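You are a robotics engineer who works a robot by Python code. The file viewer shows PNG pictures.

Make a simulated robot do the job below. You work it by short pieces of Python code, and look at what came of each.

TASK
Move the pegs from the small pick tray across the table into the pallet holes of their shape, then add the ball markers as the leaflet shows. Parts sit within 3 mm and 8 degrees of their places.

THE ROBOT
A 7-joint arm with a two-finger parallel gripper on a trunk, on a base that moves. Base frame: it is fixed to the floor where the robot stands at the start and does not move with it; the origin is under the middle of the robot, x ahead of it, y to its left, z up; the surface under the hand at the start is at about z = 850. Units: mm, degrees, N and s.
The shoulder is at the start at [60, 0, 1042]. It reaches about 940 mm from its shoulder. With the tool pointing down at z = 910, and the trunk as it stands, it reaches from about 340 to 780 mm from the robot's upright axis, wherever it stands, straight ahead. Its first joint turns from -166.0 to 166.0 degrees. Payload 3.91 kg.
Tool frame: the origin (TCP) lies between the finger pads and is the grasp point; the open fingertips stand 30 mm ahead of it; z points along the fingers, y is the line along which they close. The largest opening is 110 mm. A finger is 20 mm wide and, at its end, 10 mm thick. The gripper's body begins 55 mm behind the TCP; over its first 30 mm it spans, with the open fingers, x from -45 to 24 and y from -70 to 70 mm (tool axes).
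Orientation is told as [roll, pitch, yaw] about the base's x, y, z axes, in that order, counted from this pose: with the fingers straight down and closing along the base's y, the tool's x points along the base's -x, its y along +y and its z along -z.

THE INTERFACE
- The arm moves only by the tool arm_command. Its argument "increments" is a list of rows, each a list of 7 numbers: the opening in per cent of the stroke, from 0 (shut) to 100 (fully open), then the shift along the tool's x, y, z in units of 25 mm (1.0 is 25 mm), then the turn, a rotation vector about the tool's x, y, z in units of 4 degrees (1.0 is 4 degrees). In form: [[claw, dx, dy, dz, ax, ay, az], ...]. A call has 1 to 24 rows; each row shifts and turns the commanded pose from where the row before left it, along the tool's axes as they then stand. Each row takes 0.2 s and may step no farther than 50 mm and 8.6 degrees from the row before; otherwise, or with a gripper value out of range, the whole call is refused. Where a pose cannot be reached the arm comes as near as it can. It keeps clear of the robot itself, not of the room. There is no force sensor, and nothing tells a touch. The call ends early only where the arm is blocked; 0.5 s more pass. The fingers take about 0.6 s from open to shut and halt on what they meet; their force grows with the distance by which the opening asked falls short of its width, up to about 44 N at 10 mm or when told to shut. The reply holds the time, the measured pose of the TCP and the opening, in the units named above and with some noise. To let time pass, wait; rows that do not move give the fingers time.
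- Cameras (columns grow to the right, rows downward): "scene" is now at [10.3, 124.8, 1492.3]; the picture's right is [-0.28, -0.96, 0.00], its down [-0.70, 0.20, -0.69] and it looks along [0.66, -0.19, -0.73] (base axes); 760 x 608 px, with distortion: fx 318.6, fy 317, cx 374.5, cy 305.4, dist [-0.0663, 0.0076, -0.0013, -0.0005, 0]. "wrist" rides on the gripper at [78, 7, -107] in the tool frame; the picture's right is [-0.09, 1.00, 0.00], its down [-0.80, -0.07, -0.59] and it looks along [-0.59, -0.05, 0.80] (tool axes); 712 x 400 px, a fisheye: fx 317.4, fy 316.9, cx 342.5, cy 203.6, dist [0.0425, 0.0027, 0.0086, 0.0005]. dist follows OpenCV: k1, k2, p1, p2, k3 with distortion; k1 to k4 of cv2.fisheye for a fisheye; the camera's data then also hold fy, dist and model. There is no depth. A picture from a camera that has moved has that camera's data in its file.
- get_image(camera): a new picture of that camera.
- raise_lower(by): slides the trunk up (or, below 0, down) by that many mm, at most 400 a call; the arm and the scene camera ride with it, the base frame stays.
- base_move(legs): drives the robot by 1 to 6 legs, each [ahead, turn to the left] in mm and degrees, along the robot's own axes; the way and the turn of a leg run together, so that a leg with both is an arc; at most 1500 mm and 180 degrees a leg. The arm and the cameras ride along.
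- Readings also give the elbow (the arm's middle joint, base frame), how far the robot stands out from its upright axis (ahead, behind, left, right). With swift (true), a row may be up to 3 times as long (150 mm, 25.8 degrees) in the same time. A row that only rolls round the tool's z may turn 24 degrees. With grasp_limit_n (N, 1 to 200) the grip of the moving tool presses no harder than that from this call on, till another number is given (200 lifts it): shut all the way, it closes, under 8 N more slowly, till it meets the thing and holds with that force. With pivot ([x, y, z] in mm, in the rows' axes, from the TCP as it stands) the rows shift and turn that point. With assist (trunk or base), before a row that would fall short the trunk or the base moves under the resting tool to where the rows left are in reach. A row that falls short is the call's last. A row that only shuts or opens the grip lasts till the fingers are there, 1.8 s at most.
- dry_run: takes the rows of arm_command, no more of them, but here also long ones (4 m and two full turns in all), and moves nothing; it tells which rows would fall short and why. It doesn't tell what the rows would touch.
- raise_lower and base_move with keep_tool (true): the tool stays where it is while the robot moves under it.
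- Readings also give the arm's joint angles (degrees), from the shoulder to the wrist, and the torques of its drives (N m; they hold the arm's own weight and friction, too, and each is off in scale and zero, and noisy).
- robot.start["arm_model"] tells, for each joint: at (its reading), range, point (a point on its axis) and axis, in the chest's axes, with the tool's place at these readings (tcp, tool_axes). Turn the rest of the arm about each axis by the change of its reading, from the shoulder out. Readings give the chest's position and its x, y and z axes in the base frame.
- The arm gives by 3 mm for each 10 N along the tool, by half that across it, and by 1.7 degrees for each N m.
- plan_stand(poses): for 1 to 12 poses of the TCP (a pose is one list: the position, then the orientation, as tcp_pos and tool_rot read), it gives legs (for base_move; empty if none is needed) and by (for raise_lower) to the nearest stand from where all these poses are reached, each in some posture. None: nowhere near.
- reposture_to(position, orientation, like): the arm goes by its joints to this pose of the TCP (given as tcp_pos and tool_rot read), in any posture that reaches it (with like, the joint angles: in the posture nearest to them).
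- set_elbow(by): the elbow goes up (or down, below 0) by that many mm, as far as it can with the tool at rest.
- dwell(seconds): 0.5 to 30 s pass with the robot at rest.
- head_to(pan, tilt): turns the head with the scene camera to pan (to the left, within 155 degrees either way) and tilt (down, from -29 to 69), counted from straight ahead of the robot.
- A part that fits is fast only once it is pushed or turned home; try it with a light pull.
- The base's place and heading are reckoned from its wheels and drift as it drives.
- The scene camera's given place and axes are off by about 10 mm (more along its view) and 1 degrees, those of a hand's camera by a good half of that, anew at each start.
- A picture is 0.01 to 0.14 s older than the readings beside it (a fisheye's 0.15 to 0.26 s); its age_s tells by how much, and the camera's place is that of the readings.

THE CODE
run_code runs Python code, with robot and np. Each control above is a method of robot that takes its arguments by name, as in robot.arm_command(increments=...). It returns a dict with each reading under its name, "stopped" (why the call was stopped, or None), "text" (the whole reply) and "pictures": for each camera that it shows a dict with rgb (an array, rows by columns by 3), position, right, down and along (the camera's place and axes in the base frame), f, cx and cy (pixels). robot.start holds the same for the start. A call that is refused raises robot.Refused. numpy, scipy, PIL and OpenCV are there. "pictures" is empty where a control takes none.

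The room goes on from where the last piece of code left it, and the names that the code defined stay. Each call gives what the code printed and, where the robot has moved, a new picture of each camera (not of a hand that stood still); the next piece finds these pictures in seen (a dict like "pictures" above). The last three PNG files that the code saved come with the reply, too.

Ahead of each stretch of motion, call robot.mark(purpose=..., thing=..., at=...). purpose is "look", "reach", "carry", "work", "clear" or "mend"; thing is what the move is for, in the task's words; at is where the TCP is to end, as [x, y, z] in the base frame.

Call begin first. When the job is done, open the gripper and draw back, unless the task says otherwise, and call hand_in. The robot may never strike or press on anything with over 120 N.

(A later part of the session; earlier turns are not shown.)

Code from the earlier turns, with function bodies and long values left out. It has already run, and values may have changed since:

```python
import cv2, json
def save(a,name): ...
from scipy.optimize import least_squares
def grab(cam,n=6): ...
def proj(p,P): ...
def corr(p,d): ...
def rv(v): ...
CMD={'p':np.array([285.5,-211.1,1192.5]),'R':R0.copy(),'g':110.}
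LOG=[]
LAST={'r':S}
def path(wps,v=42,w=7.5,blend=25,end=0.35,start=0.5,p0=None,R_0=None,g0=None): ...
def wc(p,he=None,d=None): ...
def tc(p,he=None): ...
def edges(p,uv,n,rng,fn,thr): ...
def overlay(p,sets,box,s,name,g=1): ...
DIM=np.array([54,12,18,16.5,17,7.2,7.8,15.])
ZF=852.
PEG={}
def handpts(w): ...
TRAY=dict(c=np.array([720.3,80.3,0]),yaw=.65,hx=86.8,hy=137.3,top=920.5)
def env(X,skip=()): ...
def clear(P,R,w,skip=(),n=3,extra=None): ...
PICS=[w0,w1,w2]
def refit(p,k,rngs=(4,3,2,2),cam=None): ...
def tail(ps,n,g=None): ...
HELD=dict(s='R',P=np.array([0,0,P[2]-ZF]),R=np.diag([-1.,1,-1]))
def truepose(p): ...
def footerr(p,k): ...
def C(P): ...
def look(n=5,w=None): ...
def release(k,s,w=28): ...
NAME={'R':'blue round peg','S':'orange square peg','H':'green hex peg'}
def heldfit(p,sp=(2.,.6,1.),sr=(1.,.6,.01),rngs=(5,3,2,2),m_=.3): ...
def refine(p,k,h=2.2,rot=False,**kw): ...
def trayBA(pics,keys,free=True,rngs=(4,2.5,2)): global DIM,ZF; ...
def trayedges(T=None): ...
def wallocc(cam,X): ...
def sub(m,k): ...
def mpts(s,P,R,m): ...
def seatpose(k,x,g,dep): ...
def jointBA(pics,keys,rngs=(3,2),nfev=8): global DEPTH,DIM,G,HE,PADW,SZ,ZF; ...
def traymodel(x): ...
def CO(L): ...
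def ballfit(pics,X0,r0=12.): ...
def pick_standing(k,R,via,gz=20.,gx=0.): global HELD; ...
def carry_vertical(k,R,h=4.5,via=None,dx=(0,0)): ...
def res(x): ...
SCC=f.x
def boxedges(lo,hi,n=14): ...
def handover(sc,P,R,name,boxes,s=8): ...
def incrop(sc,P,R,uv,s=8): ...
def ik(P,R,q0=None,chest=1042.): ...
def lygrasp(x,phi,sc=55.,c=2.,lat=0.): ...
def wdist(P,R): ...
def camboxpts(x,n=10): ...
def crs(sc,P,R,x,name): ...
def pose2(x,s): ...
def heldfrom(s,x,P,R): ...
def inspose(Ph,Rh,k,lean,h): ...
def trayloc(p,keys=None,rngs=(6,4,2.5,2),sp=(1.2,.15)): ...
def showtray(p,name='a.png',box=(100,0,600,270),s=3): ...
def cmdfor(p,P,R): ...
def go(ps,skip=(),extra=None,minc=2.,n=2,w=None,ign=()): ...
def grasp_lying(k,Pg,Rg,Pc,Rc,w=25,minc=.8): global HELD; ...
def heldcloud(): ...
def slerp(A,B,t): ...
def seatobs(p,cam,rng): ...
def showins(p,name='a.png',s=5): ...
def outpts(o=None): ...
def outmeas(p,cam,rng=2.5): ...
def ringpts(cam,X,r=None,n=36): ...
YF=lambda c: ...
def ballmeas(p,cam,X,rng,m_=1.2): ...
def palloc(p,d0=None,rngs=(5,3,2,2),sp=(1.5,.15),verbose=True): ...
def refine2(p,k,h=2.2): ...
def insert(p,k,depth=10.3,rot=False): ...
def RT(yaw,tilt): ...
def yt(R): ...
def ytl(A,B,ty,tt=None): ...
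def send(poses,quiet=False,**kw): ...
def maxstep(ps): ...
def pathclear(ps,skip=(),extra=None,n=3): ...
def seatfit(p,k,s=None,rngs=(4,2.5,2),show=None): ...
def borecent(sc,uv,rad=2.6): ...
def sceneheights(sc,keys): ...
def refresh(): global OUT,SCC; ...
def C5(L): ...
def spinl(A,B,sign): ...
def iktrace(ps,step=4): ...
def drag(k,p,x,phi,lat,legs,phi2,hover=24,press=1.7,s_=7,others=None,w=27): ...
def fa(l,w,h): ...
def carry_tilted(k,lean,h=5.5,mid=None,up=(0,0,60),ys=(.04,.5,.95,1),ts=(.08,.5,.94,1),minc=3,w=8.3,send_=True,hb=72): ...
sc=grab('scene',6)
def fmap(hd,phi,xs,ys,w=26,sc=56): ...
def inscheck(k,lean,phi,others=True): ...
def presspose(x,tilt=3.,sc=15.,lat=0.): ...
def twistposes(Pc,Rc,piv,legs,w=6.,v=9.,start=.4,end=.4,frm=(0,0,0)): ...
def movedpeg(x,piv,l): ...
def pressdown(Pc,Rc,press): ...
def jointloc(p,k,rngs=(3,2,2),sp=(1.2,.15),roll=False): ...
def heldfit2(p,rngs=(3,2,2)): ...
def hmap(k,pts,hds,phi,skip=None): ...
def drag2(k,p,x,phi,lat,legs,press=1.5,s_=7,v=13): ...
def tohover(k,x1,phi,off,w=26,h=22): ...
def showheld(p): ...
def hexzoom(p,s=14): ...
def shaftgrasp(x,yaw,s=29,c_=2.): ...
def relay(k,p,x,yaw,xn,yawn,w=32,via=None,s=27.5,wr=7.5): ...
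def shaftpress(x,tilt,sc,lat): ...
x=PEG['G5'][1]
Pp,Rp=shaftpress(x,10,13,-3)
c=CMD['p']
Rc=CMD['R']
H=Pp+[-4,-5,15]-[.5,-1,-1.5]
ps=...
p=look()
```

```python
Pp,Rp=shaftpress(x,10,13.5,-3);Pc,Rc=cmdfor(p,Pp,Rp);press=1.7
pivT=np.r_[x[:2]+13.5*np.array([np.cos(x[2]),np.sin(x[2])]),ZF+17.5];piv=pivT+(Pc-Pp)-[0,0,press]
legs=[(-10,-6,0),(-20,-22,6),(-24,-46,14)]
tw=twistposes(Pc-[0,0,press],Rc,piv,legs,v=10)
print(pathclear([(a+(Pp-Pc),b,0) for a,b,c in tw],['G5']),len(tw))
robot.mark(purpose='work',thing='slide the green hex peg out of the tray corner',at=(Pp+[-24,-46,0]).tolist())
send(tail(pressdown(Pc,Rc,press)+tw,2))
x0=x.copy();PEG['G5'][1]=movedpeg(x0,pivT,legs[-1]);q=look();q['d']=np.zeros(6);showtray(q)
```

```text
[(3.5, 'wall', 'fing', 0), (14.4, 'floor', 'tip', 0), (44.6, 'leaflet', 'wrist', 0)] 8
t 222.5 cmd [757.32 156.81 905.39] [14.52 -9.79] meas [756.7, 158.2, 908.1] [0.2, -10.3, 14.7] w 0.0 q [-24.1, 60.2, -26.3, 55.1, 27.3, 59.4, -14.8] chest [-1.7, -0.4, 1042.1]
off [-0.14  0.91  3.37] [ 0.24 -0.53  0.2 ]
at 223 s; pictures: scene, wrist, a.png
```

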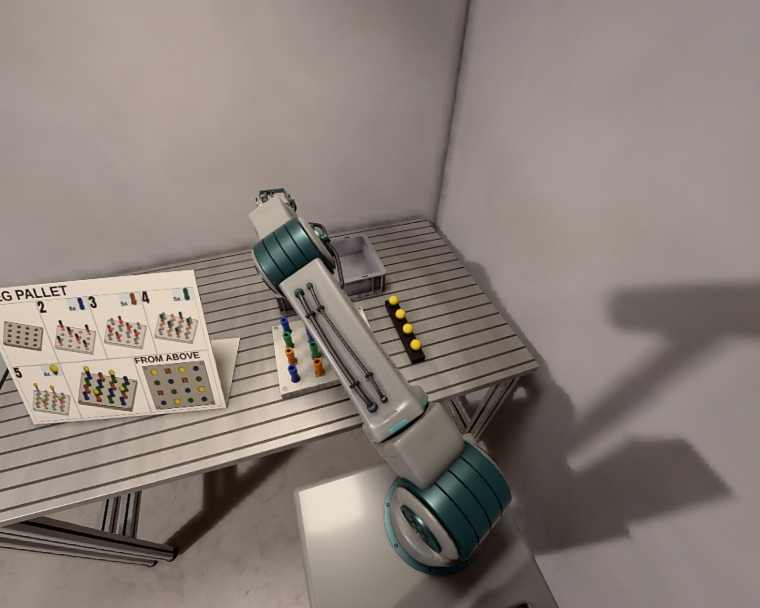

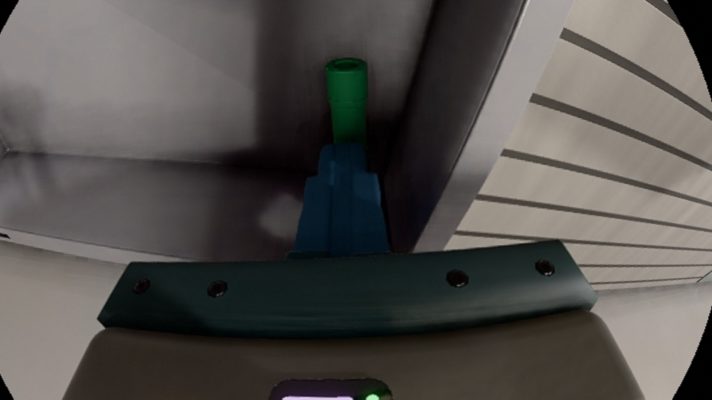

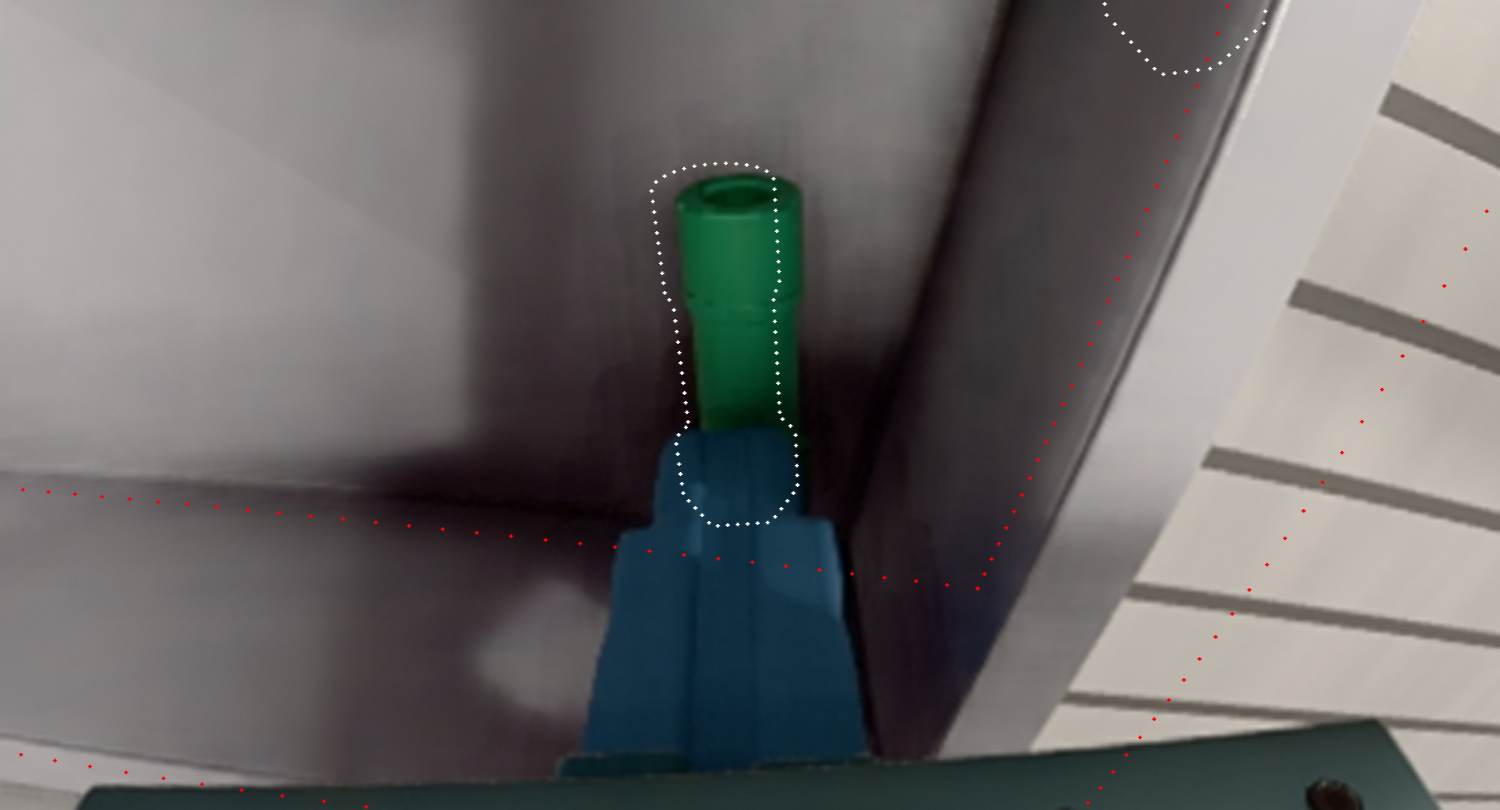

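```python
sc3=grab('scene',6)
print(TRAY)
a=cv2.resize(sc['rgb'][215:330,245:410],None,fx=5,fy=5,interpolation=cv2.INTER_CUBIC);b=cv2.resize(sc3['rgb'][215:330,245:410],None,fx=5,fy=5,interpolation=cv2.INTER_CUBIC)
save(np.hstack([a,b]),'a.png')
showtray(q,'b.png',box=(0,0,712,300),s=2)
print(LAST['r']['joint torques'],LOG[-2]['r']['joint torques'])
```

```text
{'c': array([714.29,  82.02,   0.  ]), 'yaw': np.float64(0.8830375890047368), 'hx': np.float64(84.99010519002341), 'hy': np.float64(135.42286808080797), 'top': np.float64(922.6624294679848)}
[1.84, -21.68, -3.39, -4.63, -0.62, 0.19, -0.09] [-0.23, -27.95, -2.61, -7.71, 0.0, -0.25, -0.08]
at 223 s; pictures: a.png, b.png
```

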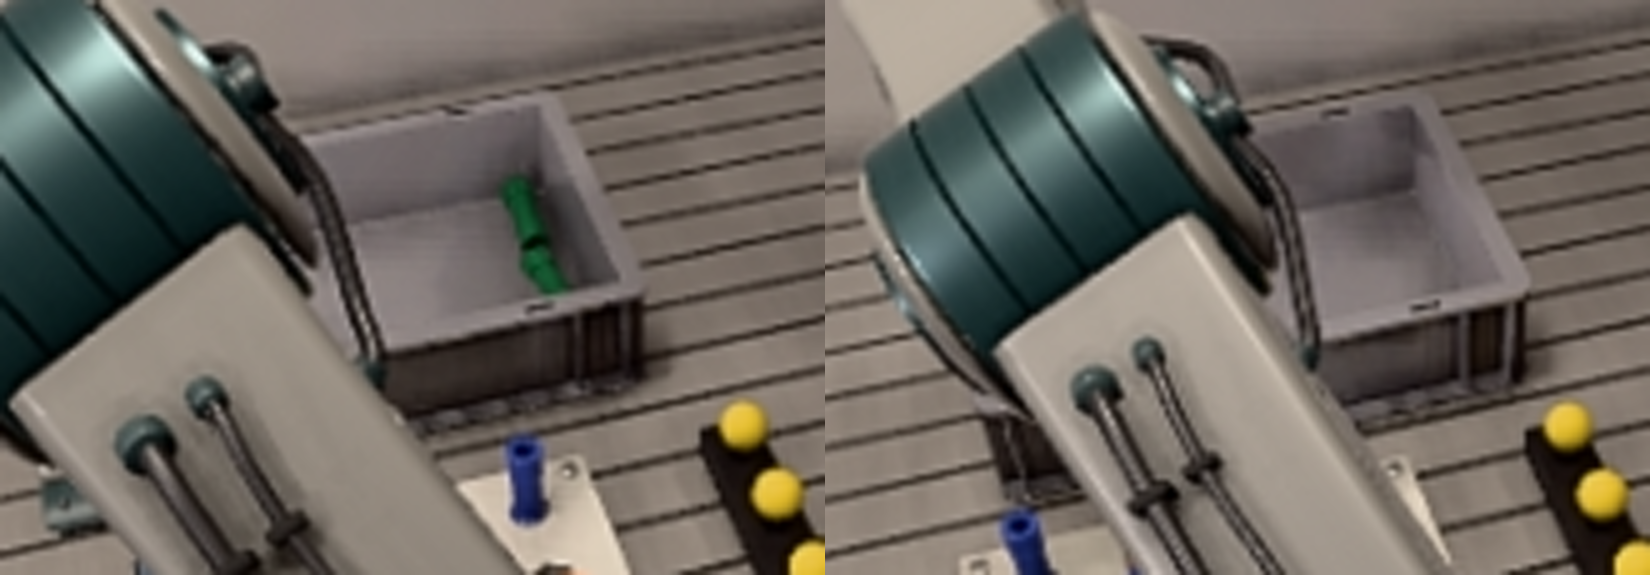

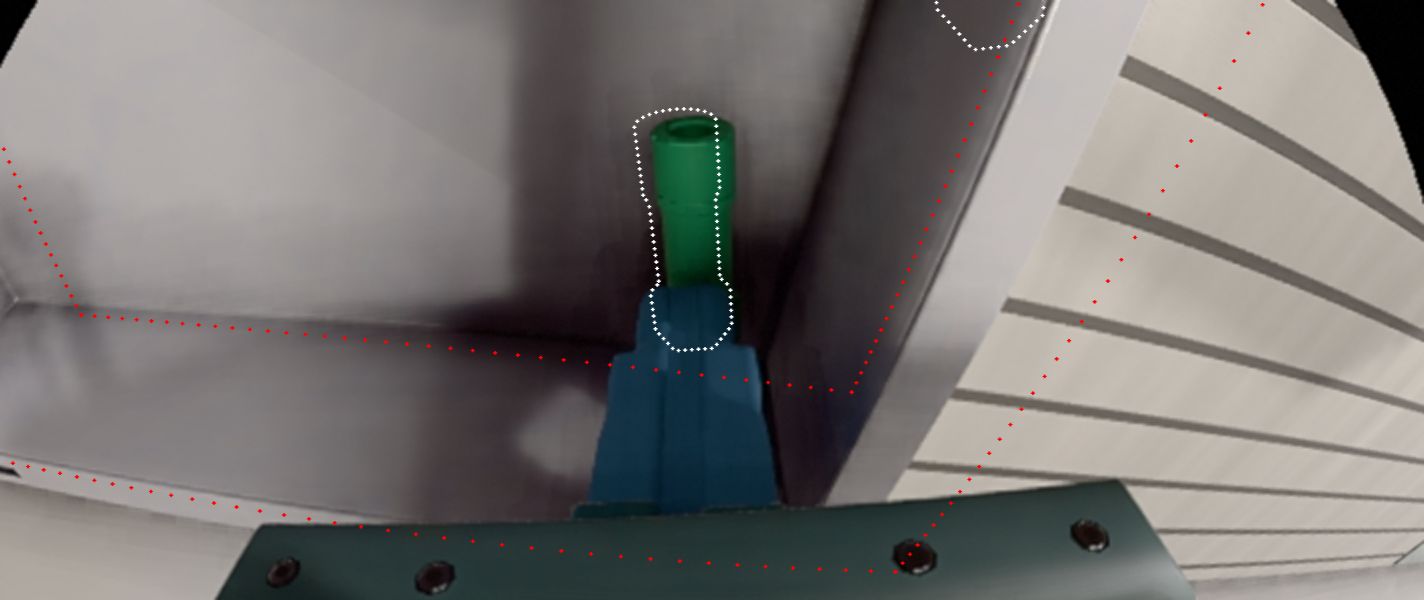

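```python
TRAY0=dict(TRAY);PEG0={k:v[1].copy() for k,v in PEG.items()}
def backproj(cam,uv,z,x0=(700,100)):
    return least_squares(lambda y:proj(cam,np.r_[y,z])[0]-uv,np.array(x0,float)).x
q['d']=np.array([-.8,0,-1.5,0,0,0]);cam=wc(q,None,q['d'])
S={'Lf':([(878,0),(838,130),(800,250),(772,340)],ZF),'Ff':([(20,301),(300,317),(440,326),(600,343)],ZF),'Lr':([(1047,0),(985,180),(920,335),(826,500)],921.2),'Fr':([(0,453),(150,485),(330,523)],921.2)}
W={k:np.array([backproj(cam,(np.array(u)+.5)/2-.5,z) for u in us]) for k,(us,z) in S.items()}
for k,v in W.items(): print(k,v.round(1).tolist())
def rs(y):
    Q=rv([0,0,y[2]])[:2,:2];L={k:(v-y[:2])@Q for k,v in W.items()}
    return np.r_[L['Lf'][:,1]-TRAY['hy'],L['Ff'][:,0]-TRAY['hx'],L['Lr'][:,1]-TRAY['hy']-1.5,L['Fr'][:,0]-TRAY['hx']-1.5]
f=least_squares(rs,[700,50,0],loss='soft_l1');print(f.x,f.x[:2]-TRAY0['c'][:2],f.fun.round(1))
c0=corr(sc,SCC);c3=corr(sc3,SCC)
for nm,u0,u3 in[('far right',(555,96),(1430-825,90)),('near right',(641,290),(1530-825,283)),('slot near',(540,306),(1424-825,305)),('slot far',(456,111),(1336-825,113))]:
    a=backproj(c0,(np.array(u0)+.5)/5-.5+[245,215],921.2);b=backproj(c3,(np.array(u3)+.5)/5-.5+[245,215],921.2);print(nm,a.round(1),b.round(1),(b-a).round(1))
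x1,m=refit(q,'G5',(14,8,4,2),cam=cam)
```

```text
Lf [[683.4, 185.4], [714.5, 185.8], [748.1, 186.3], [778.9, 187.2]]
Ff [[795.2, -81.2], [790.8, 46.1], [788.7, 91.9], [788.3, 138.8]]
Lr [[669.7, 185.0], [694.8, 187.3], [722.7, 189.3], [768.2, 189.1]]
Fr [[796.3, -33.6], [796.3, 25.9], [799.1, 78.6]]
[706.54  50.1    1.83] [ -7.74 -31.92] [ 0.5 -0.1 -0.6 -0.7 -0.5 -0.9 -1.5 -0.5 -0.9  0.6  1.7  0.1  0.5  2.5  6.9]
far right [810.1 -66.4] [808.8 -98. ] [ -1.3 -31.6]
near right [622.  -64.9] [ 618.4 -100.1] [ -3.6 -35.1]
slot near [625.2  -9.8] [617.7 -40.3] [ -7.5 -30.5]
slot far [812.2  -4.7] [801.8 -36.5] [-10.4 -31.8]
G5 [774.37 165.61] [193.15] shift [0.45 2.57] [-1.4] n 53 of 88 res 0.17 bias 0.27
at 223 s; pictures: none, as the robot has not moved
```

```python
def settray(cx,cy,yaw):
    TRAY['c']=np.array([cx,cy,0.]);TRAY['yaw']=yaw
    if 'G1' in PEG:
        Q=rv([0,0,yaw-TRAY0['yaw']])[:2,:2];g=PEG0['G1'];PEG['G1'][1]=np.r_[TRAY['c'][:2]+Q@(g[:2]-TRAY0['c'][:2]),g[2]+np.radians(yaw-TRAY0['yaw'])]
settray(706.5,50.1,1.9);PEG['G5'][1]=x1;print(PEG)
for phi in(26,27,28,29,30):
    P,R=lygrasp(x1,phi,56);d=handpts(25);print(phi,clear(P,R,25,['G5'],4),{k:round(float(env(v@R.T+P,['G5'])['wall'].min()),1) for k,v in d.items()})
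showtray(q,'b.png',box=(0,0,712,300),s=2)
```

```text
{'G1': ['H', array([668.67, 178.94,  -2.04])], 'G5': ['H', array([774.37, 165.61,   3.37])]}
26 [(1.9, 'floor', 'tip'), (6.0, 'wall', 'fing'), (28.5, 'G1', 'fing'), (51.1, '(0, 1)', 'cam')] {'rail': 7.6, 'conn': 35.9, 'flange': 40.6, 'cam': 22.7, 'wrist': 85.1, 'brk': 37.9, 'tip': 8.1, 'fing': 6.0, 'carr': 8.6}
27 [(1.9, 'floor', 'tip'), (6.1, 'wall', 'fing'), (28.0, 'G1', 'fing'), (48.0, '(0, 1)', 'cam')] {'rail': 6.8, 'conn': 35.7, 'flange': 39.2, 'cam': 21.4, 'wrist': 83.5, 'brk': 35.9, 'tip': 8.2, 'fing': 6.1, 'carr': 8.8}
28 [(1.9, 'floor', 'tip'), (5.9, 'wall', 'rail'), (27.5, 'G1', 'fing'), (44.9, '(0, 1)', 'cam')] {'rail': 5.9, 'conn': 35.5, 'flange': 37.7, 'cam': 19.5, 'wrist': 81.9, 'brk': 34.0, 'tip': 8.2, 'fing': 6.2, 'carr': 9.1}
29 [(1.9, 'floor', 'tip'), (4.9, 'wall', 'rail'), (27.1, 'G1', 'fing'), (41.9, '(0, 1)', 'cam')] {'rail': 4.9, 'conn': 35.2, 'flange': 36.2, 'cam': 17.8, 'wrist': 80.1, 'brk': 32.1, 'tip': 8.2, 'fing': 6.4, 'carr': 8.8}
30 [(1.9, 'floor', 'tip'), (4.0, 'wall', 'rail'), (26.6, 'G1', 'fing'), (38.8, '(0, 1)', 'cam')] {'rail': 4.0, 'conn': 34.9, 'flange': 34.7, 'cam': 16.3, 'wrist': 78.3, 'brk': 30.4, 'tip': 8.2, 'fing': 6.5, 'carr': 8.9}
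at 223 s; pictures: b.png
```

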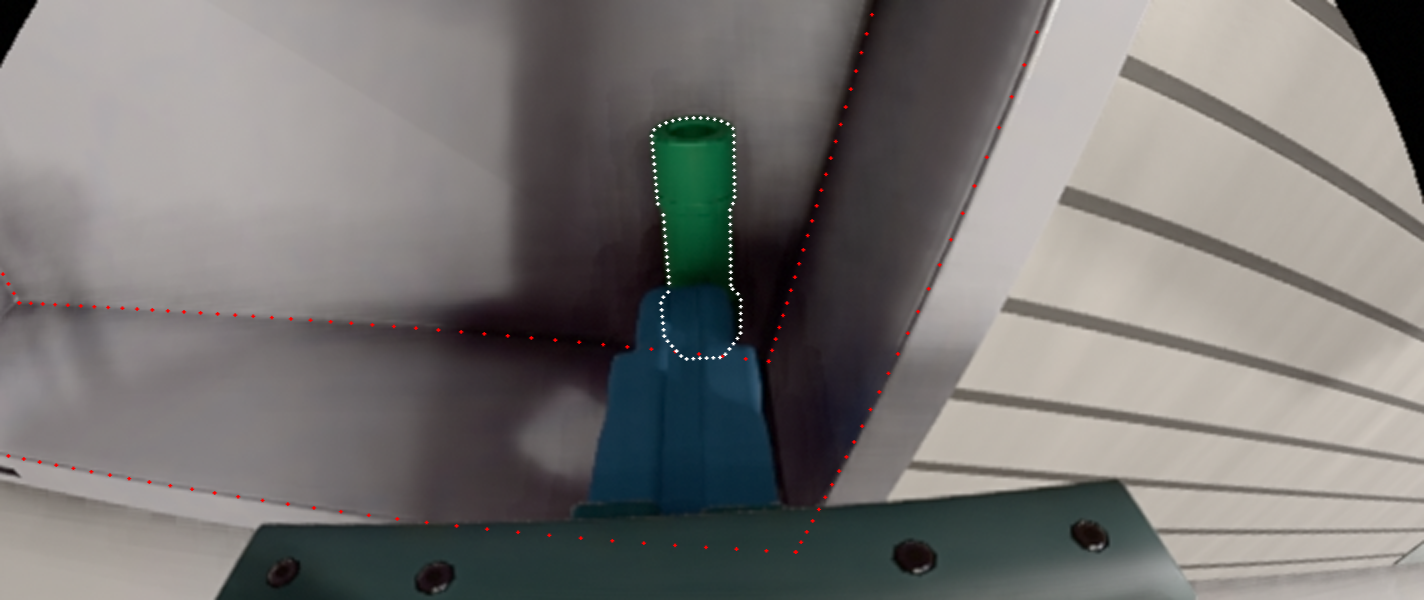

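```python
Pg,Rg=lygrasp(x1,28,56);robot.mark(purpose='reach',thing=NAME['H'],at=Pg.tolist());c=CMD['p'];Rc=CMD['R'];off=np.array([0,-.8,-1.5])
ps=[(c+[0,0,4],Rc,0)]+path([(c+[0,0,11],Rc,0,8),(np.r_[((c+Pg)/2)[:2]+[0,-2],Pg[2]+27],slerp(Rc,Rg,.5),10),(Pg+[0,0,22]-off,Rg,25)],v=18,w=7,blend=10,p0=c+[0,0,4],start=.8)
go(ps,skip=['G5']);p2=look();p2['d']=np.zeros(6);x2=jointloc(p2,'G5',(8,5,2,2));showtray(p2,box=(0,0,712,300),s=2.5)
```

```text
6 [(5.4, 'wall', 'fing', 5), (19.9, 'floor', 'tip', 0), (39.2, 'G1', 'tip', 5), (64.8, '(0, 1)', 'cam', 5), (91.3, 'leaflet', 'wrist', 0)]
t 224.3 cmd [714.46 152.41 914.73] [ 13.15 -28.  ] meas [714.8, 152.4, 914.4] [0.1, -28.1, 13.1] w 25.4 q [-26.6, 44.6, -20.4, 87.9, 33.7, 24.2, -25.6] chest [-1.2, -0.4, 1042.1]
off [ 1.44  0.78 -0.92] [ 0.12 -0.11 -0.06]
joint [-0.45 -1.55 -1.82 -0.03 -0.12  0.03] bias -0.05 [772.72 168.29] 194.21261968005717 [('G1', 40)] sd [0.44 0.42 0.53] true-cmd [ 0.99 -0.77 -2.73]
at 224 s; pictures: scene, wrist, a.png
```

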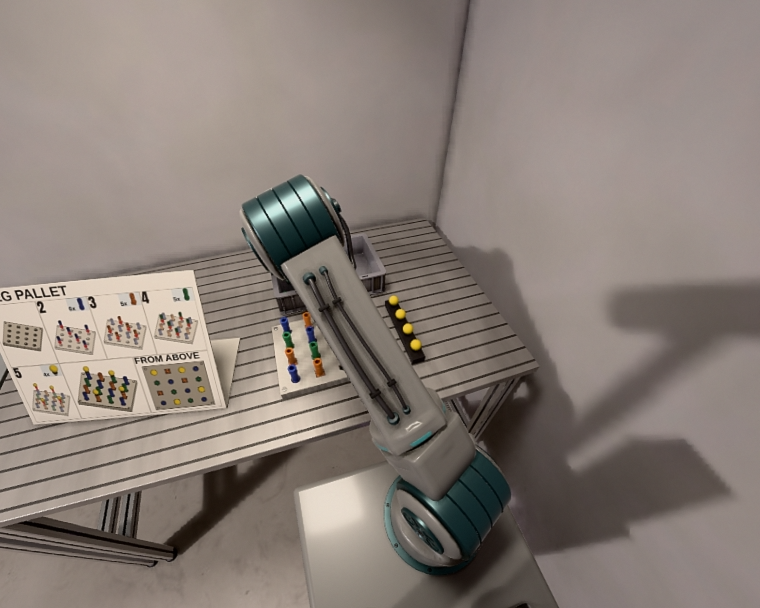

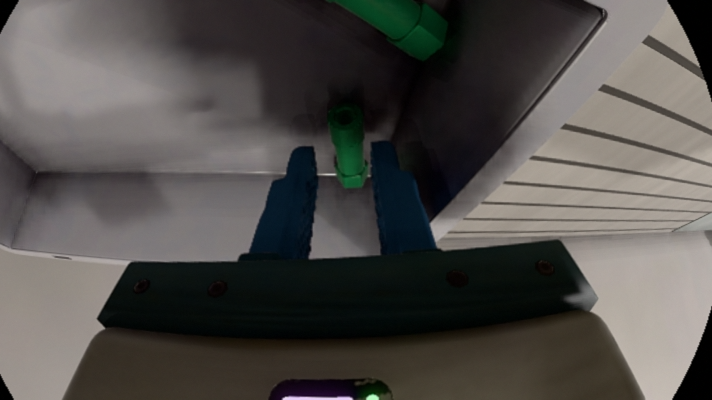

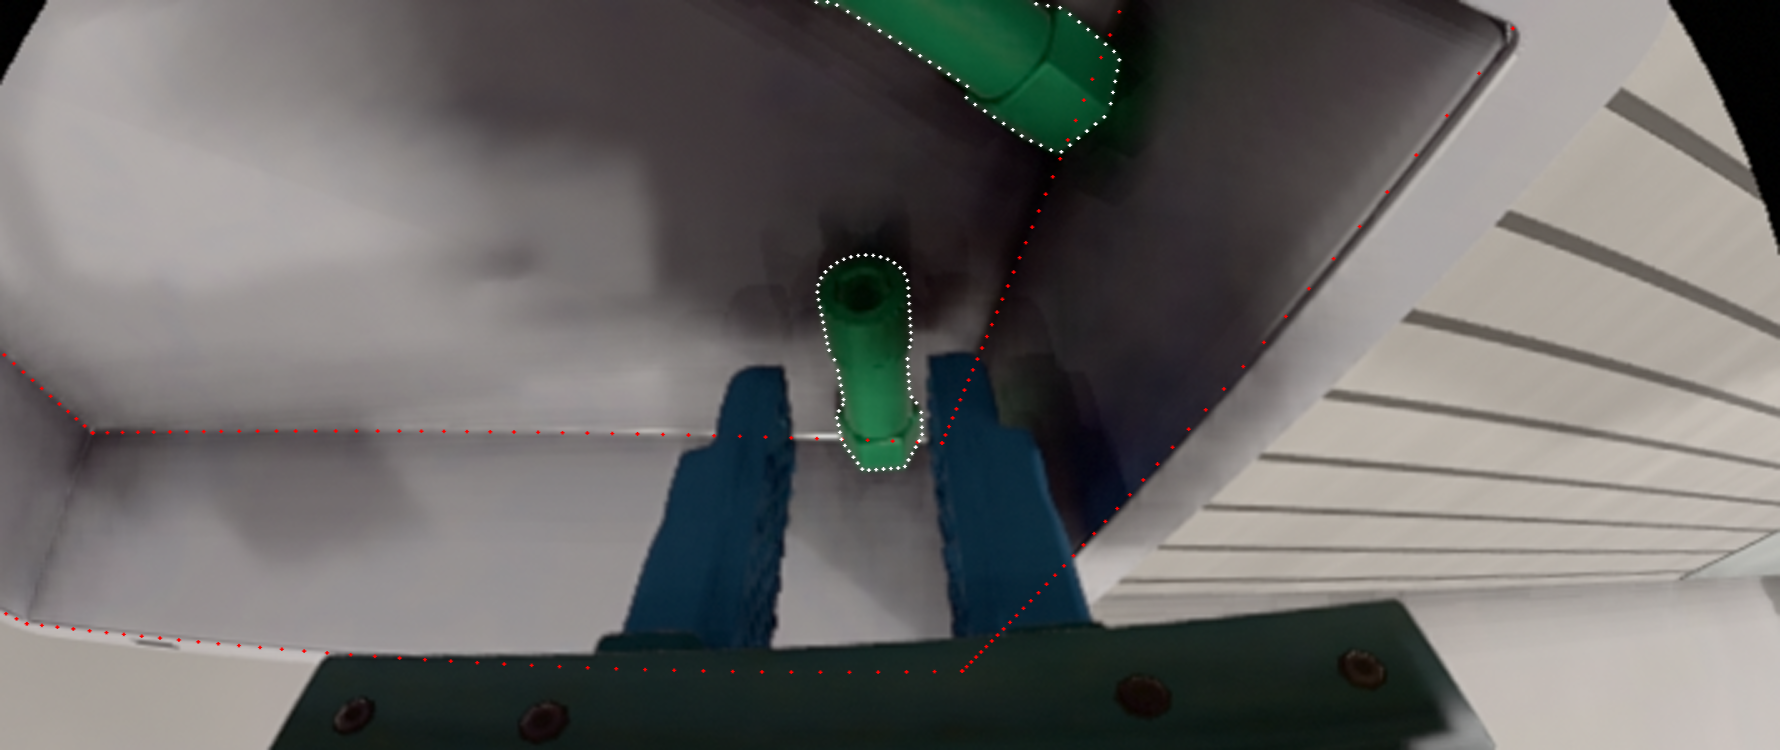

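```python
Pg,Rg=lygrasp(x2,28,56,lat=-.7);cl=clear(Pg,Rg,24,['G5'],3);print(cl);assert cl[1][0]>3.5
p=grasp_lying('G5',Pg,Rg,*cmdfor(p2,Pg,Rg),w=25);HELD['P'][1]=0;heldfit2(p);showheld(p)
ps=carry_tilted((0,2),-90,up=(0,-8,66),mid=[625,95,1022],ys=(.04,.5,.95,1),ts=(.1,.55,.95,1),send_=False);iktrace(ps,3)
```

```text
[(1.9, 'floor', 'tip'), (5.7, 'wall', 'fing'), (26.2, 'G1', 'fing')]
4 [(1.9, 'floor', 'tip'), (5.2, 'wall', 'fing'), (26.1, 'G1', 'fing'), (44.2, '(0, 1)', 'cam')]
t 226.0 cmd [712.27 153.28 893.96] [ 14.23 -27.76] meas [712.7, 152.9, 893.3] [0.1, -28.1, 14.0] w 17.1 q [-24.9, 45.8, -17.7, 88.8, 34.4, 21.5, -28.0] chest [-1.2, -0.5, 1042.1]
off [ 0.47 -0.9  -1.2 ] [ 0.16 -0.42 -0.19]
held [-42.92   0.7   50.31]
held dx [-0.01 -2.49 -8.57 -0.52  0.01  0.   -0.04 -0.44] foot [-49.12   0.02  56.92] n 7 22 of 65 res 0.29
(np.float64(31.778680959392503), np.float64(8.265797076448647))
21 [(6.3, 'wall', 'held', 0), (6.5, 'pallet', 'held', 20), (11.4, 'floor', 'held', 0), (18.7, '(1, 2)', 'tip', 20), (25.1, '(0, 3)', 'fing', 20), (35.5, 'G1', 'tip', 0)]
[-21.  44. -12.  87.  19.  25. -14.] 0.0
[-16.  42.  -7.  76.   7.  51.   7.] 0.0
[-11.  42.  -3.  70.   8.  71.  23.] 0.0
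[-5. 42. -1. 68. 15. 86. 38.] 0.0
[ 3. 38. -0. 81. 31. 83. 43.] 0.0
[10. 34. -0. 96. 48. 80. 44.] 0.0
[ 16.  36.   0. 108.  60.  76.  35.] 0.0
[ 16.  38.   0. 108.  61.  75.  33.] 0.0
at 226 s; pictures: scene, wrist, a.png
```

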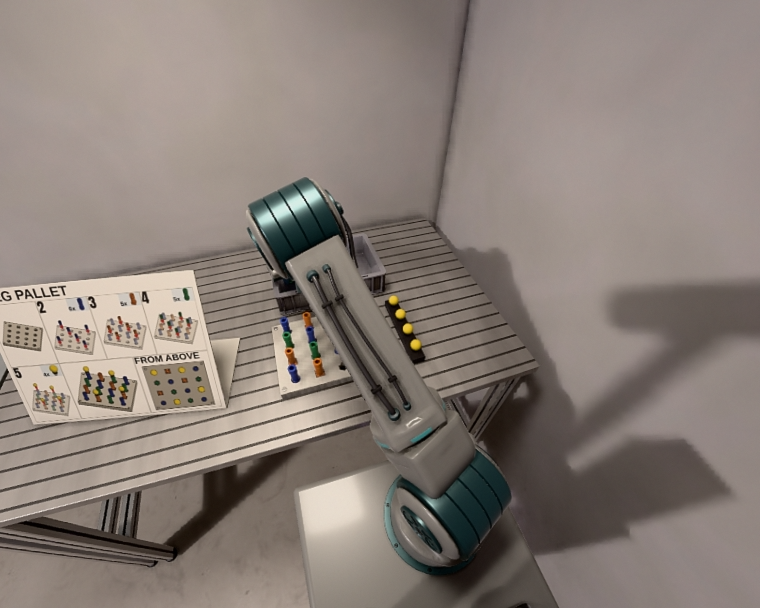

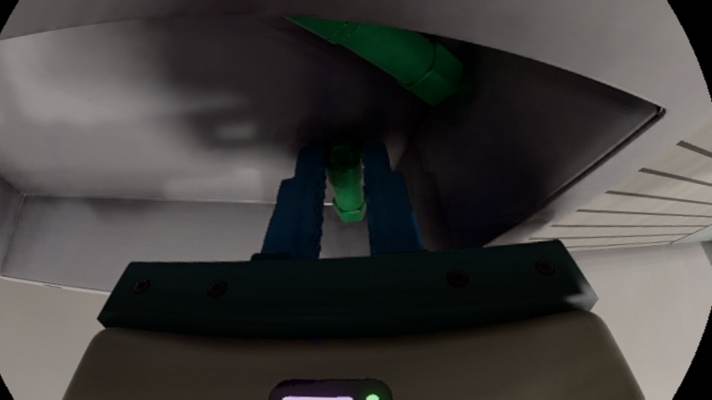

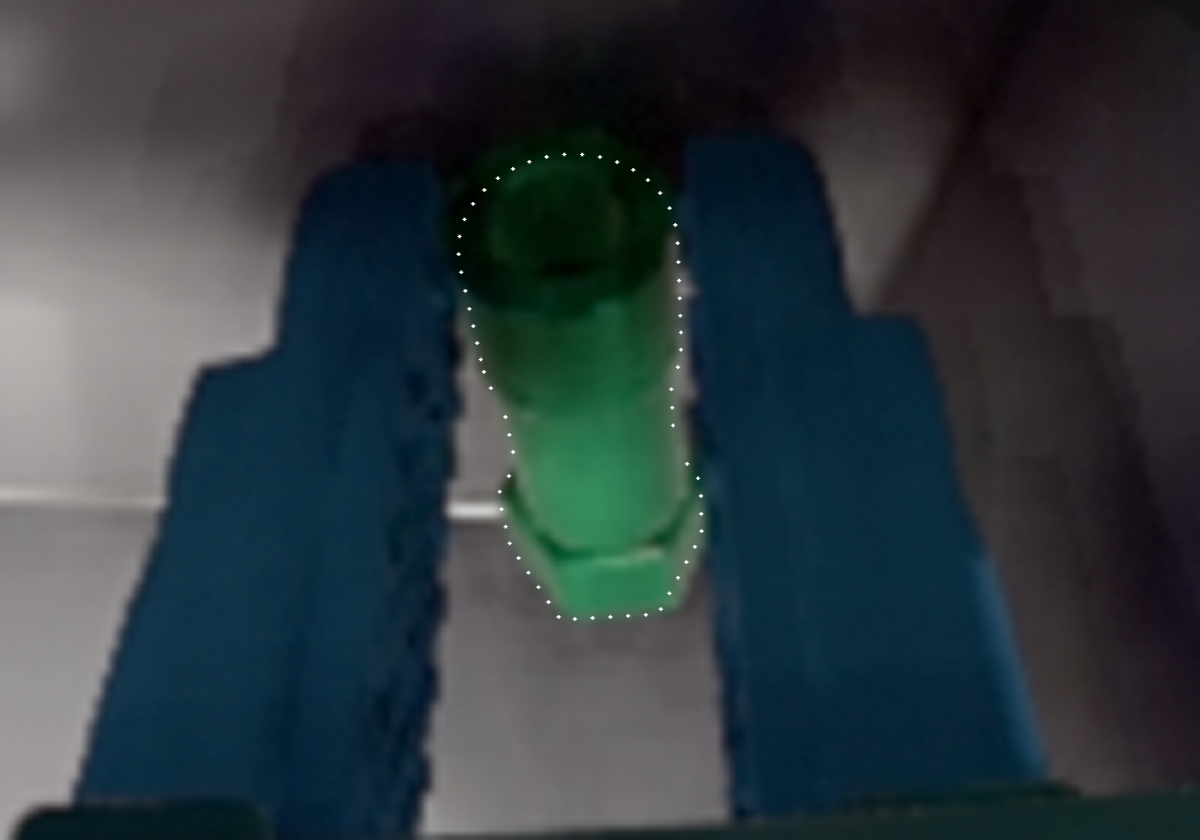

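```python
HELD['P'],HELD['R']=HELD['P0'].copy(),HELD['R0'].copy();HELD['x8']=np.zeros(8);print(HELD['P'])
p=carry_tilted((0,2),-90,h=7,up=(0,-8,66),mid=[625,95,1022],ys=(.04,.5,.95,1),ts=(.1,.55,.95,1));hexzoom(p)
```

```text
[-42.92   0.    50.31]
(np.float64(31.82637444580015), np.float64(8.279293674597199))
21 [(8.0, 'pallet', 'held', 20), (10.3, 'wall', 'fing', 0), (14.7, 'floor', 'held', 0), (16.9, '(1, 2)', 'tip', 20), (19.7, '(0, 3)', 'fing', 20)]
t 231.1 cmd [528.43  51.79 938.92] [-89.22  62.1 ] meas [528.4, 51.1, 936.6] [-0.2, 62.5, -89.2] w 16.9 q [-7.1, 43.8, -29.5, 108.4, 73.5, 90.2, 25.4] chest [-0.2, 0.3, 1041.8]
off [-0.16 -1.52 -2.3 ] [0.2  0.11 0.1 ]
palloc [ 1.03 -0.74 -0.01 -0.26  0.11 -0.09] n 13 43 balls 0 [((0, 0), 55, [-0.1, 0.2]), ((1, 1), 52, [0.1, -0.3]), ((2, 2), 49, [0.1, -0.4]), ((3, 0), 61, [-0.3, 0.2]), ((1, 2), 32, [-0.0, -0.3]), ((0, 1), 55, [0.3, -0.0]), ((3, 1), 58, [0.1, -0.6]), ((2, 0), 59, [0.3, -1.1]), ((2, 1), 56, [0.1, -0.1]), ((1, 0), 54, [-0.2, -0.0])] sd [0.25 0.26 0.3 ] true-cmd [ 0.87 -2.26 -2.31]
held dx [-0.01 -0.85 -3.08 -0.05  0.01  0.    0.23 -0.43] foot [-45.22   0.01  52.54] n 13 14 of 66 res 0.2
foot - hole [-1.68 -2.24  2.59] tilt [-0.01  0.22] yaw 0.02
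elbow [345.8, 17.7, 1291.6]
at 231 s; pictures: scene, wrist, a.png, b.png
```

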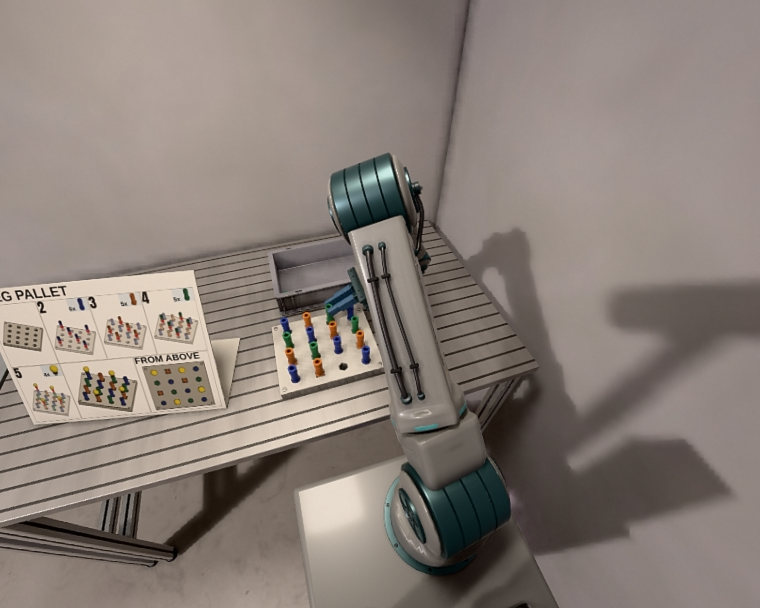

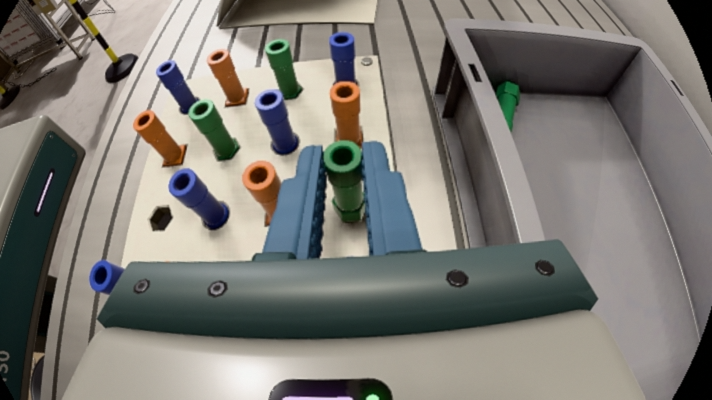

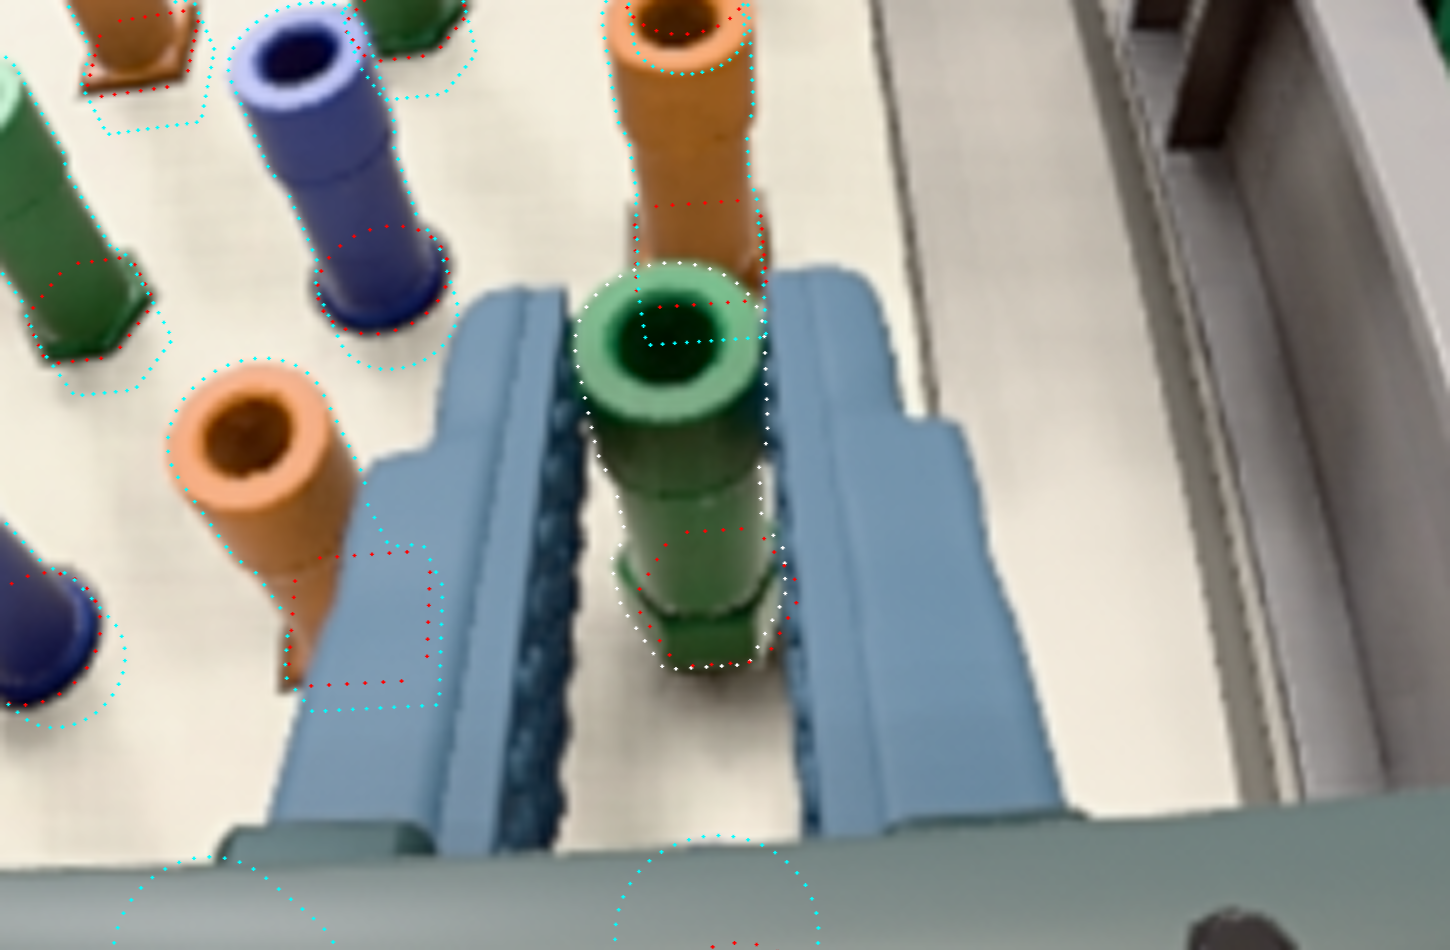

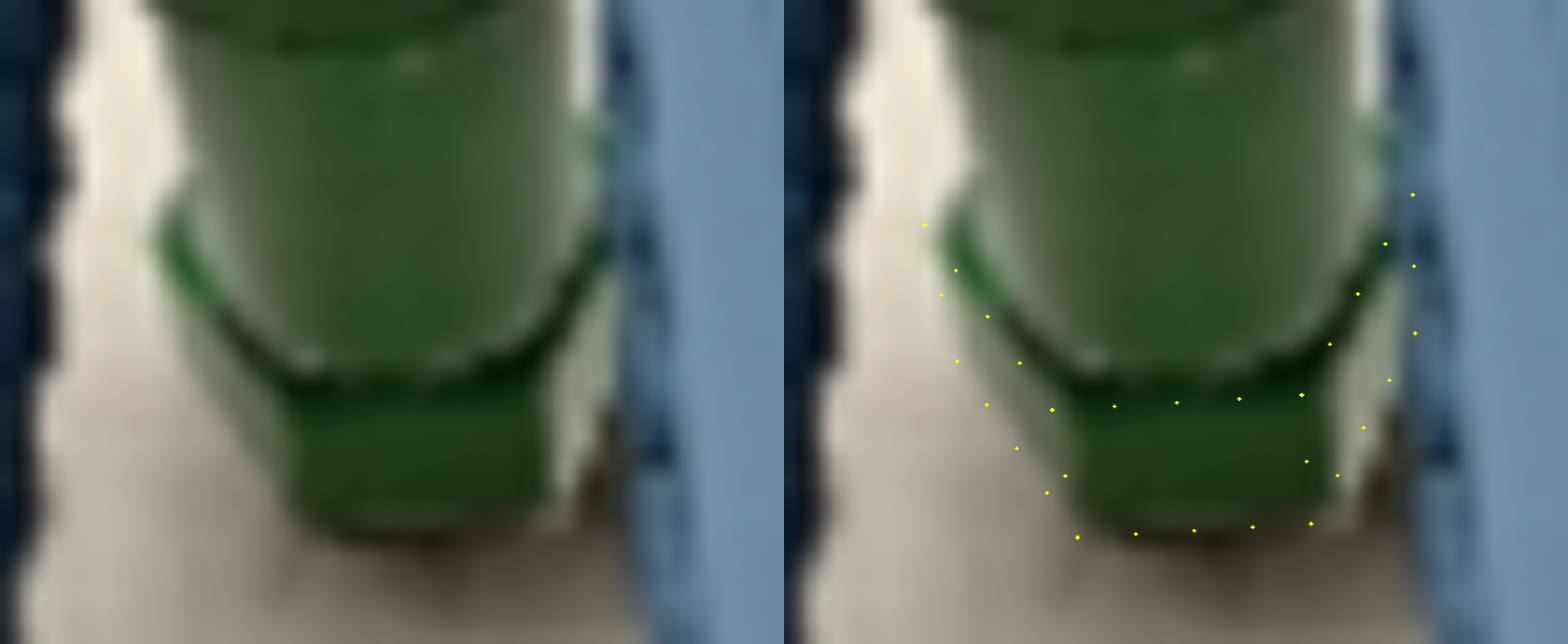

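```python
LUM=lambda c:c.mean(-1)
def hexfit(p,P0,R_0,x0=None,show=None,sp=(.2,1.2,1.5),sr=(1.,.7,6)):
    cam=tc(p);L=DIM[0];gp=np.array([0,0,L-9]);r=DIM[4]/2/np.cos(np.pi/6);V=np.array([[r*np.cos(t),r*np.sin(t)] for t in np.arange(4)*np.pi/3])
    def pose(x): R=R_0@rv(x[3:6]);return P0+R_0@(x[:3]+gp)-R@gp,R
    GR=lambda c:c[...,1]-(c[...,0]+c[...,2])/2
    def arc(rad,z,a0,a1,n): t=np.radians(np.linspace(a0,a1,n));return np.c_[rad*np.cos(t),rad*np.sin(t),np.full(n,z)],np.c_[np.cos(t),np.sin(t),0*t]
    def seg(a,b,n,nn): return np.linspace(a,b,n),np.tile(nn,(n,1))
    F=[(arc(8.67,L,35,145,14),lambda c:-LUM(c),15,'near'),(arc(8.67,L,215,325,14),lambda c:-GR(c),10,'far'),
       (seg(np.r_[V[1],3],np.r_[V[1],11],5,[1,0,0]),LUM,6,'f1'),(seg(np.r_[V[2],3],np.r_[V[2],11],5,[-1,0,0]),LUM,6,'f2'),
       (seg([-3,V[1][1],0],[3,V[1][1],0],5,[0,1,0]),lambda c:-GR(c),3,'bot'),
       (seg([7.62,0,24],[7.62,0,36],5,[1,0,0]),LUM,8,'s1'),(seg([-7.62,0,24],[-7.62,0,36],5,[-1,0,0]),LUM,8,'s2'),
       (arc(8.67,L-DIM[7],55,125,7),LUM,3,'col')]
    x=np.zeros(6) if x0 is None else x0.copy()
    for rng in(3,2,1.5):
        P,R=pose(x);ob=[]
        for (X,N),fn,thr,nm in F:
            uv=proj(cam,X@R.T+P);n=proj(cam,(X+.1*N)@R.T+P)-uv;n/=np.linalg.norm(n,axis=1)[:,None];e,ok=edges(p,uv,n,rng,fn,thr)
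            if nm!='col': ob.append((X[ok],e[ok],n[ok],nm))
        def rr(x): P,R=pose(x);return [((proj(cam,X@R.T+P)-e)*n).sum(1) if len(X) else np.zeros(0) for X,e,n,nm in ob]
        f=least_squares(lambda x:np.r_[np.concatenate(rr(x))/.4,x[:3]/sp,x[3:6]/sr],x,loss='soft_l1');x=f.x
    print('x',x.round(2),'foot',pose(x)[0],{o[3]:(len(a),round(float(a.mean()),2) if len(a) else None) for o,a in zip(ob,rr(x))})
    u=proj(cam,P0)[0];im=overlay(p,[(np.vstack([o[1] for o in ob]),(255,0,0))],(u[0]-32,u[1]-78,u[0]+28,u[1]+22),8,None,.9)
    return x,pose(x),im
def nominal(phi): x=np.array([700,80,0.]);return heldfrom('H',x,*lygrasp(x,phi,56))
gp_=[(i,pp) for i,pp in enumerate(PICS) if 'held' in pp and pp['held'][0]=='H' and 'pm' in pp];print([i for i,_ in gp_])
ims=[]
for (i,pp),phi in zip(gp_,[30,30,37,37,38,38,28]):
    x_,_,im=hexfit(pp,*nominal(phi));ims.append(im)
save(np.hstack([ims[0],ims[2],ims[4],ims[-1]]),'a.png')
```

```text
[68, 69, 75, 76, 81, 82, 88]
x [ 0.06  0.73  0.99 -0.68 -0.15 -0.34] foot [-41.4   -0.19  51.5 ] {'near': (14, 0.03), 'far': (14, 0.06), 'f1': (4, -0.58), 'f2': (5, -0.43), 'bot': (5, 0.05), 's1': (5, -0.84), 's2': (5, -0.12)}
x [ 0.07  0.54  0.72 -0.77 -0.07  0.5 ] foot [-41.5   -0.13  51.88] {'near': (14, 0.02), 'far': (14, 0.03), 'f1': (4, -0.23), 'f2': (5, -0.23), 'bot': (5, 0.06), 's1': (4, -0.65), 's2': (4, -0.05)}
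x [ 0.04 -0.26  0.18 -0.59 -0.19  0.65] foot [-38.49  -0.2   58.79] {'near': (14, 0.05), 'far': (14, 0.08), 'f1': (3, -1.32), 'f2': (5, -0.36), 'bot': (5, 0.05), 's1': (3, -1.01), 's2': (4, -0.24)}
x [ 0.05 -0.29  0.14 -0.59 -0.15  1.17] foot [-38.51  -0.18  58.83] {'near': (14, 0.05), 'far': (14, 0.07), 'f1': (3, -0.33), 'f2': (5, -0.21), 'bot': (5, 0.06), 's1': (3, -0.89), 's2': (4, -0.23)}
x [ 0.13  0.7   0.52 -0.57 -0.34 -0.67] foot [-38.32  -0.41  58.65] {'near': (14, 0.07), 'far': (14, 0.12), 'f1': (5, -0.84), 'f2': (5, -0.96), 'bot': (5, 0.07), 's1': (4, -1.41), 's2': (4, -0.44)}
x [ 0.09  0.59  0.18 -0.35 -0.1   0.65] foot [-38.63  -0.17  58.8 ] {'near': (14, 0.02), 'far': (14, 0.07), 'f1': (1, -1.06), 'f2': (3, -0.23), 'bot': (5, 0.04), 's1': (3, -1.34), 's2': (4, -0.24)}
x [ 0.   -0.32 -2.1  -0.75  0.4  -1.09] foot [-44.33   0.35  52.14] {'near': (14, 0.05), 'far': (14, 0.09), 'f1': (4, -0.5), 'f2': (2, -1.92), 'bot': (5, 0.14), 's1': (4, -0.5), 's2': (4, -0.15)}
at 231 s; pictures: a.png
```

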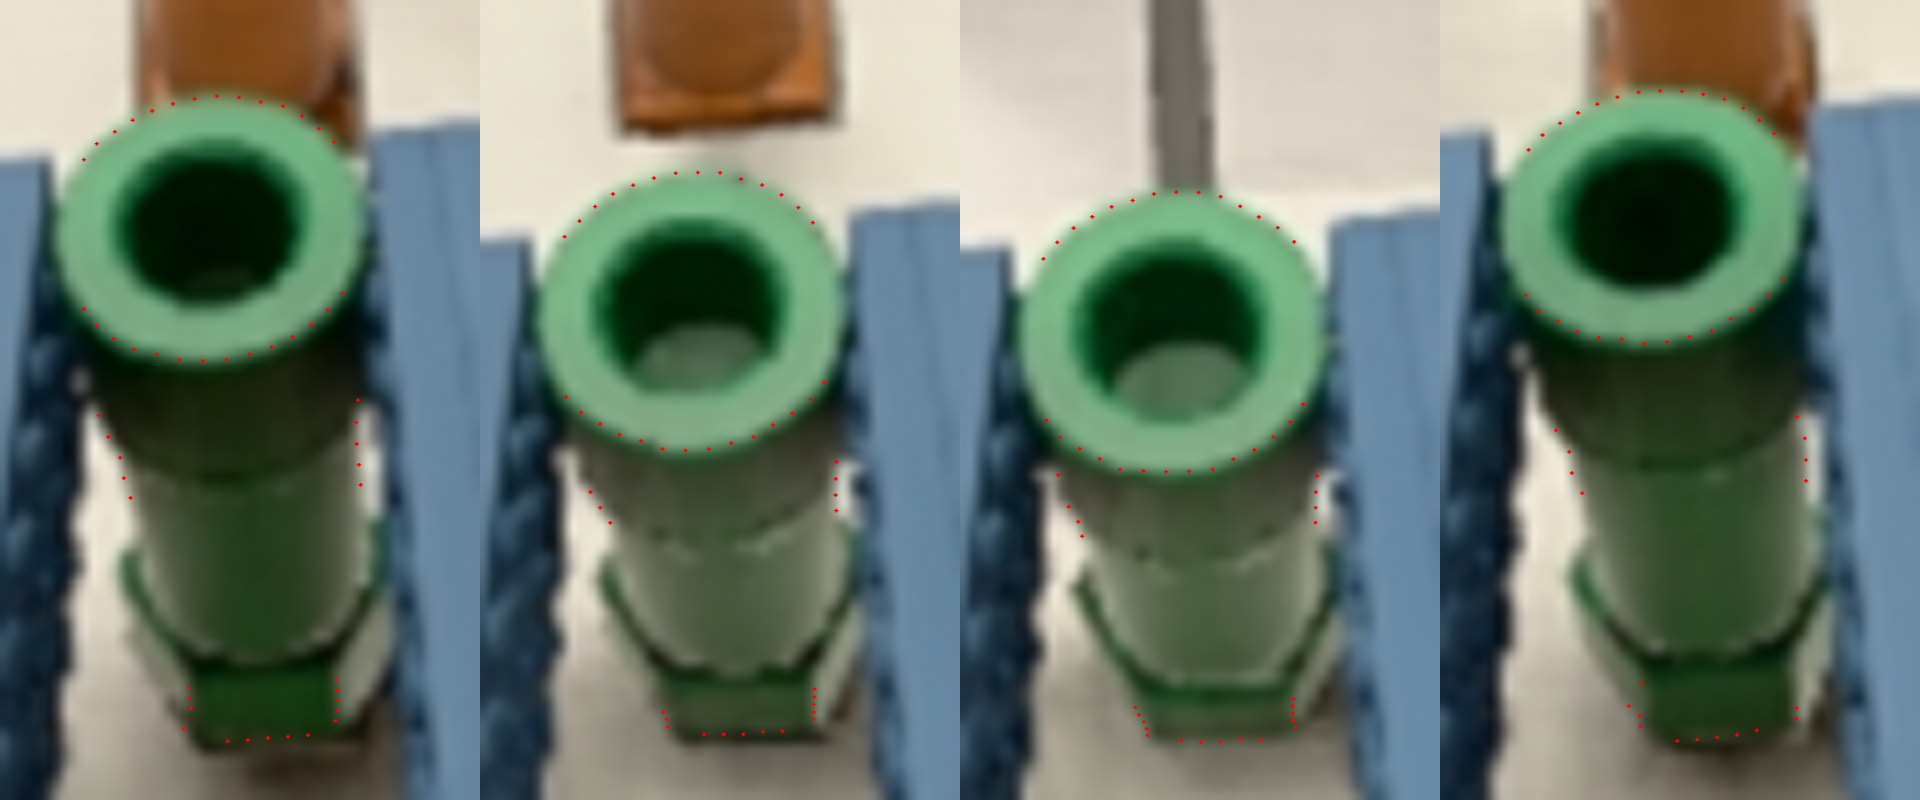

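```python
for r0 in(-3,-5):
    x_,(Ph,Rh),im=hexfit(p,*nominal(28),x0=np.array([0,-.4,-2.3,-.7,.3,r0]),sp=(.1,1.2,2.5))
HELD['P'],HELD['R']=Ph,Rh;hexzoom(p);save(im,'a.png');footerr(p,(0,2))
```

```text
x [-0.   -0.34 -2.11 -0.79  0.69  2.65] foot [-44.3    0.58  52.2 ] {'near': (14, 0.04), 'far': (14, 0.1), 'f1': (4, -1.12), 'f2': (5, -0.85), 'bot': (5, 0.08), 's1': (4, -0.53), 's2': (4, 0.05)}
x [ 0.   -0.37 -2.15 -0.79  0.69  2.79] foot [-44.32   0.56  52.25] {'near': (14, 0.04), 'far': (14, 0.09), 'f1': (4, -1.14), 'f2': (5, -0.83), 'bot': (5, 0.08), 's1': (4, -0.5), 's2': (4, 0.04)}
foot - hole [-1.13 -2.07  3.52] tilt [ 0.75 -0.43] yaw 2.8
at 231 s; pictures: b.png, a.png
```

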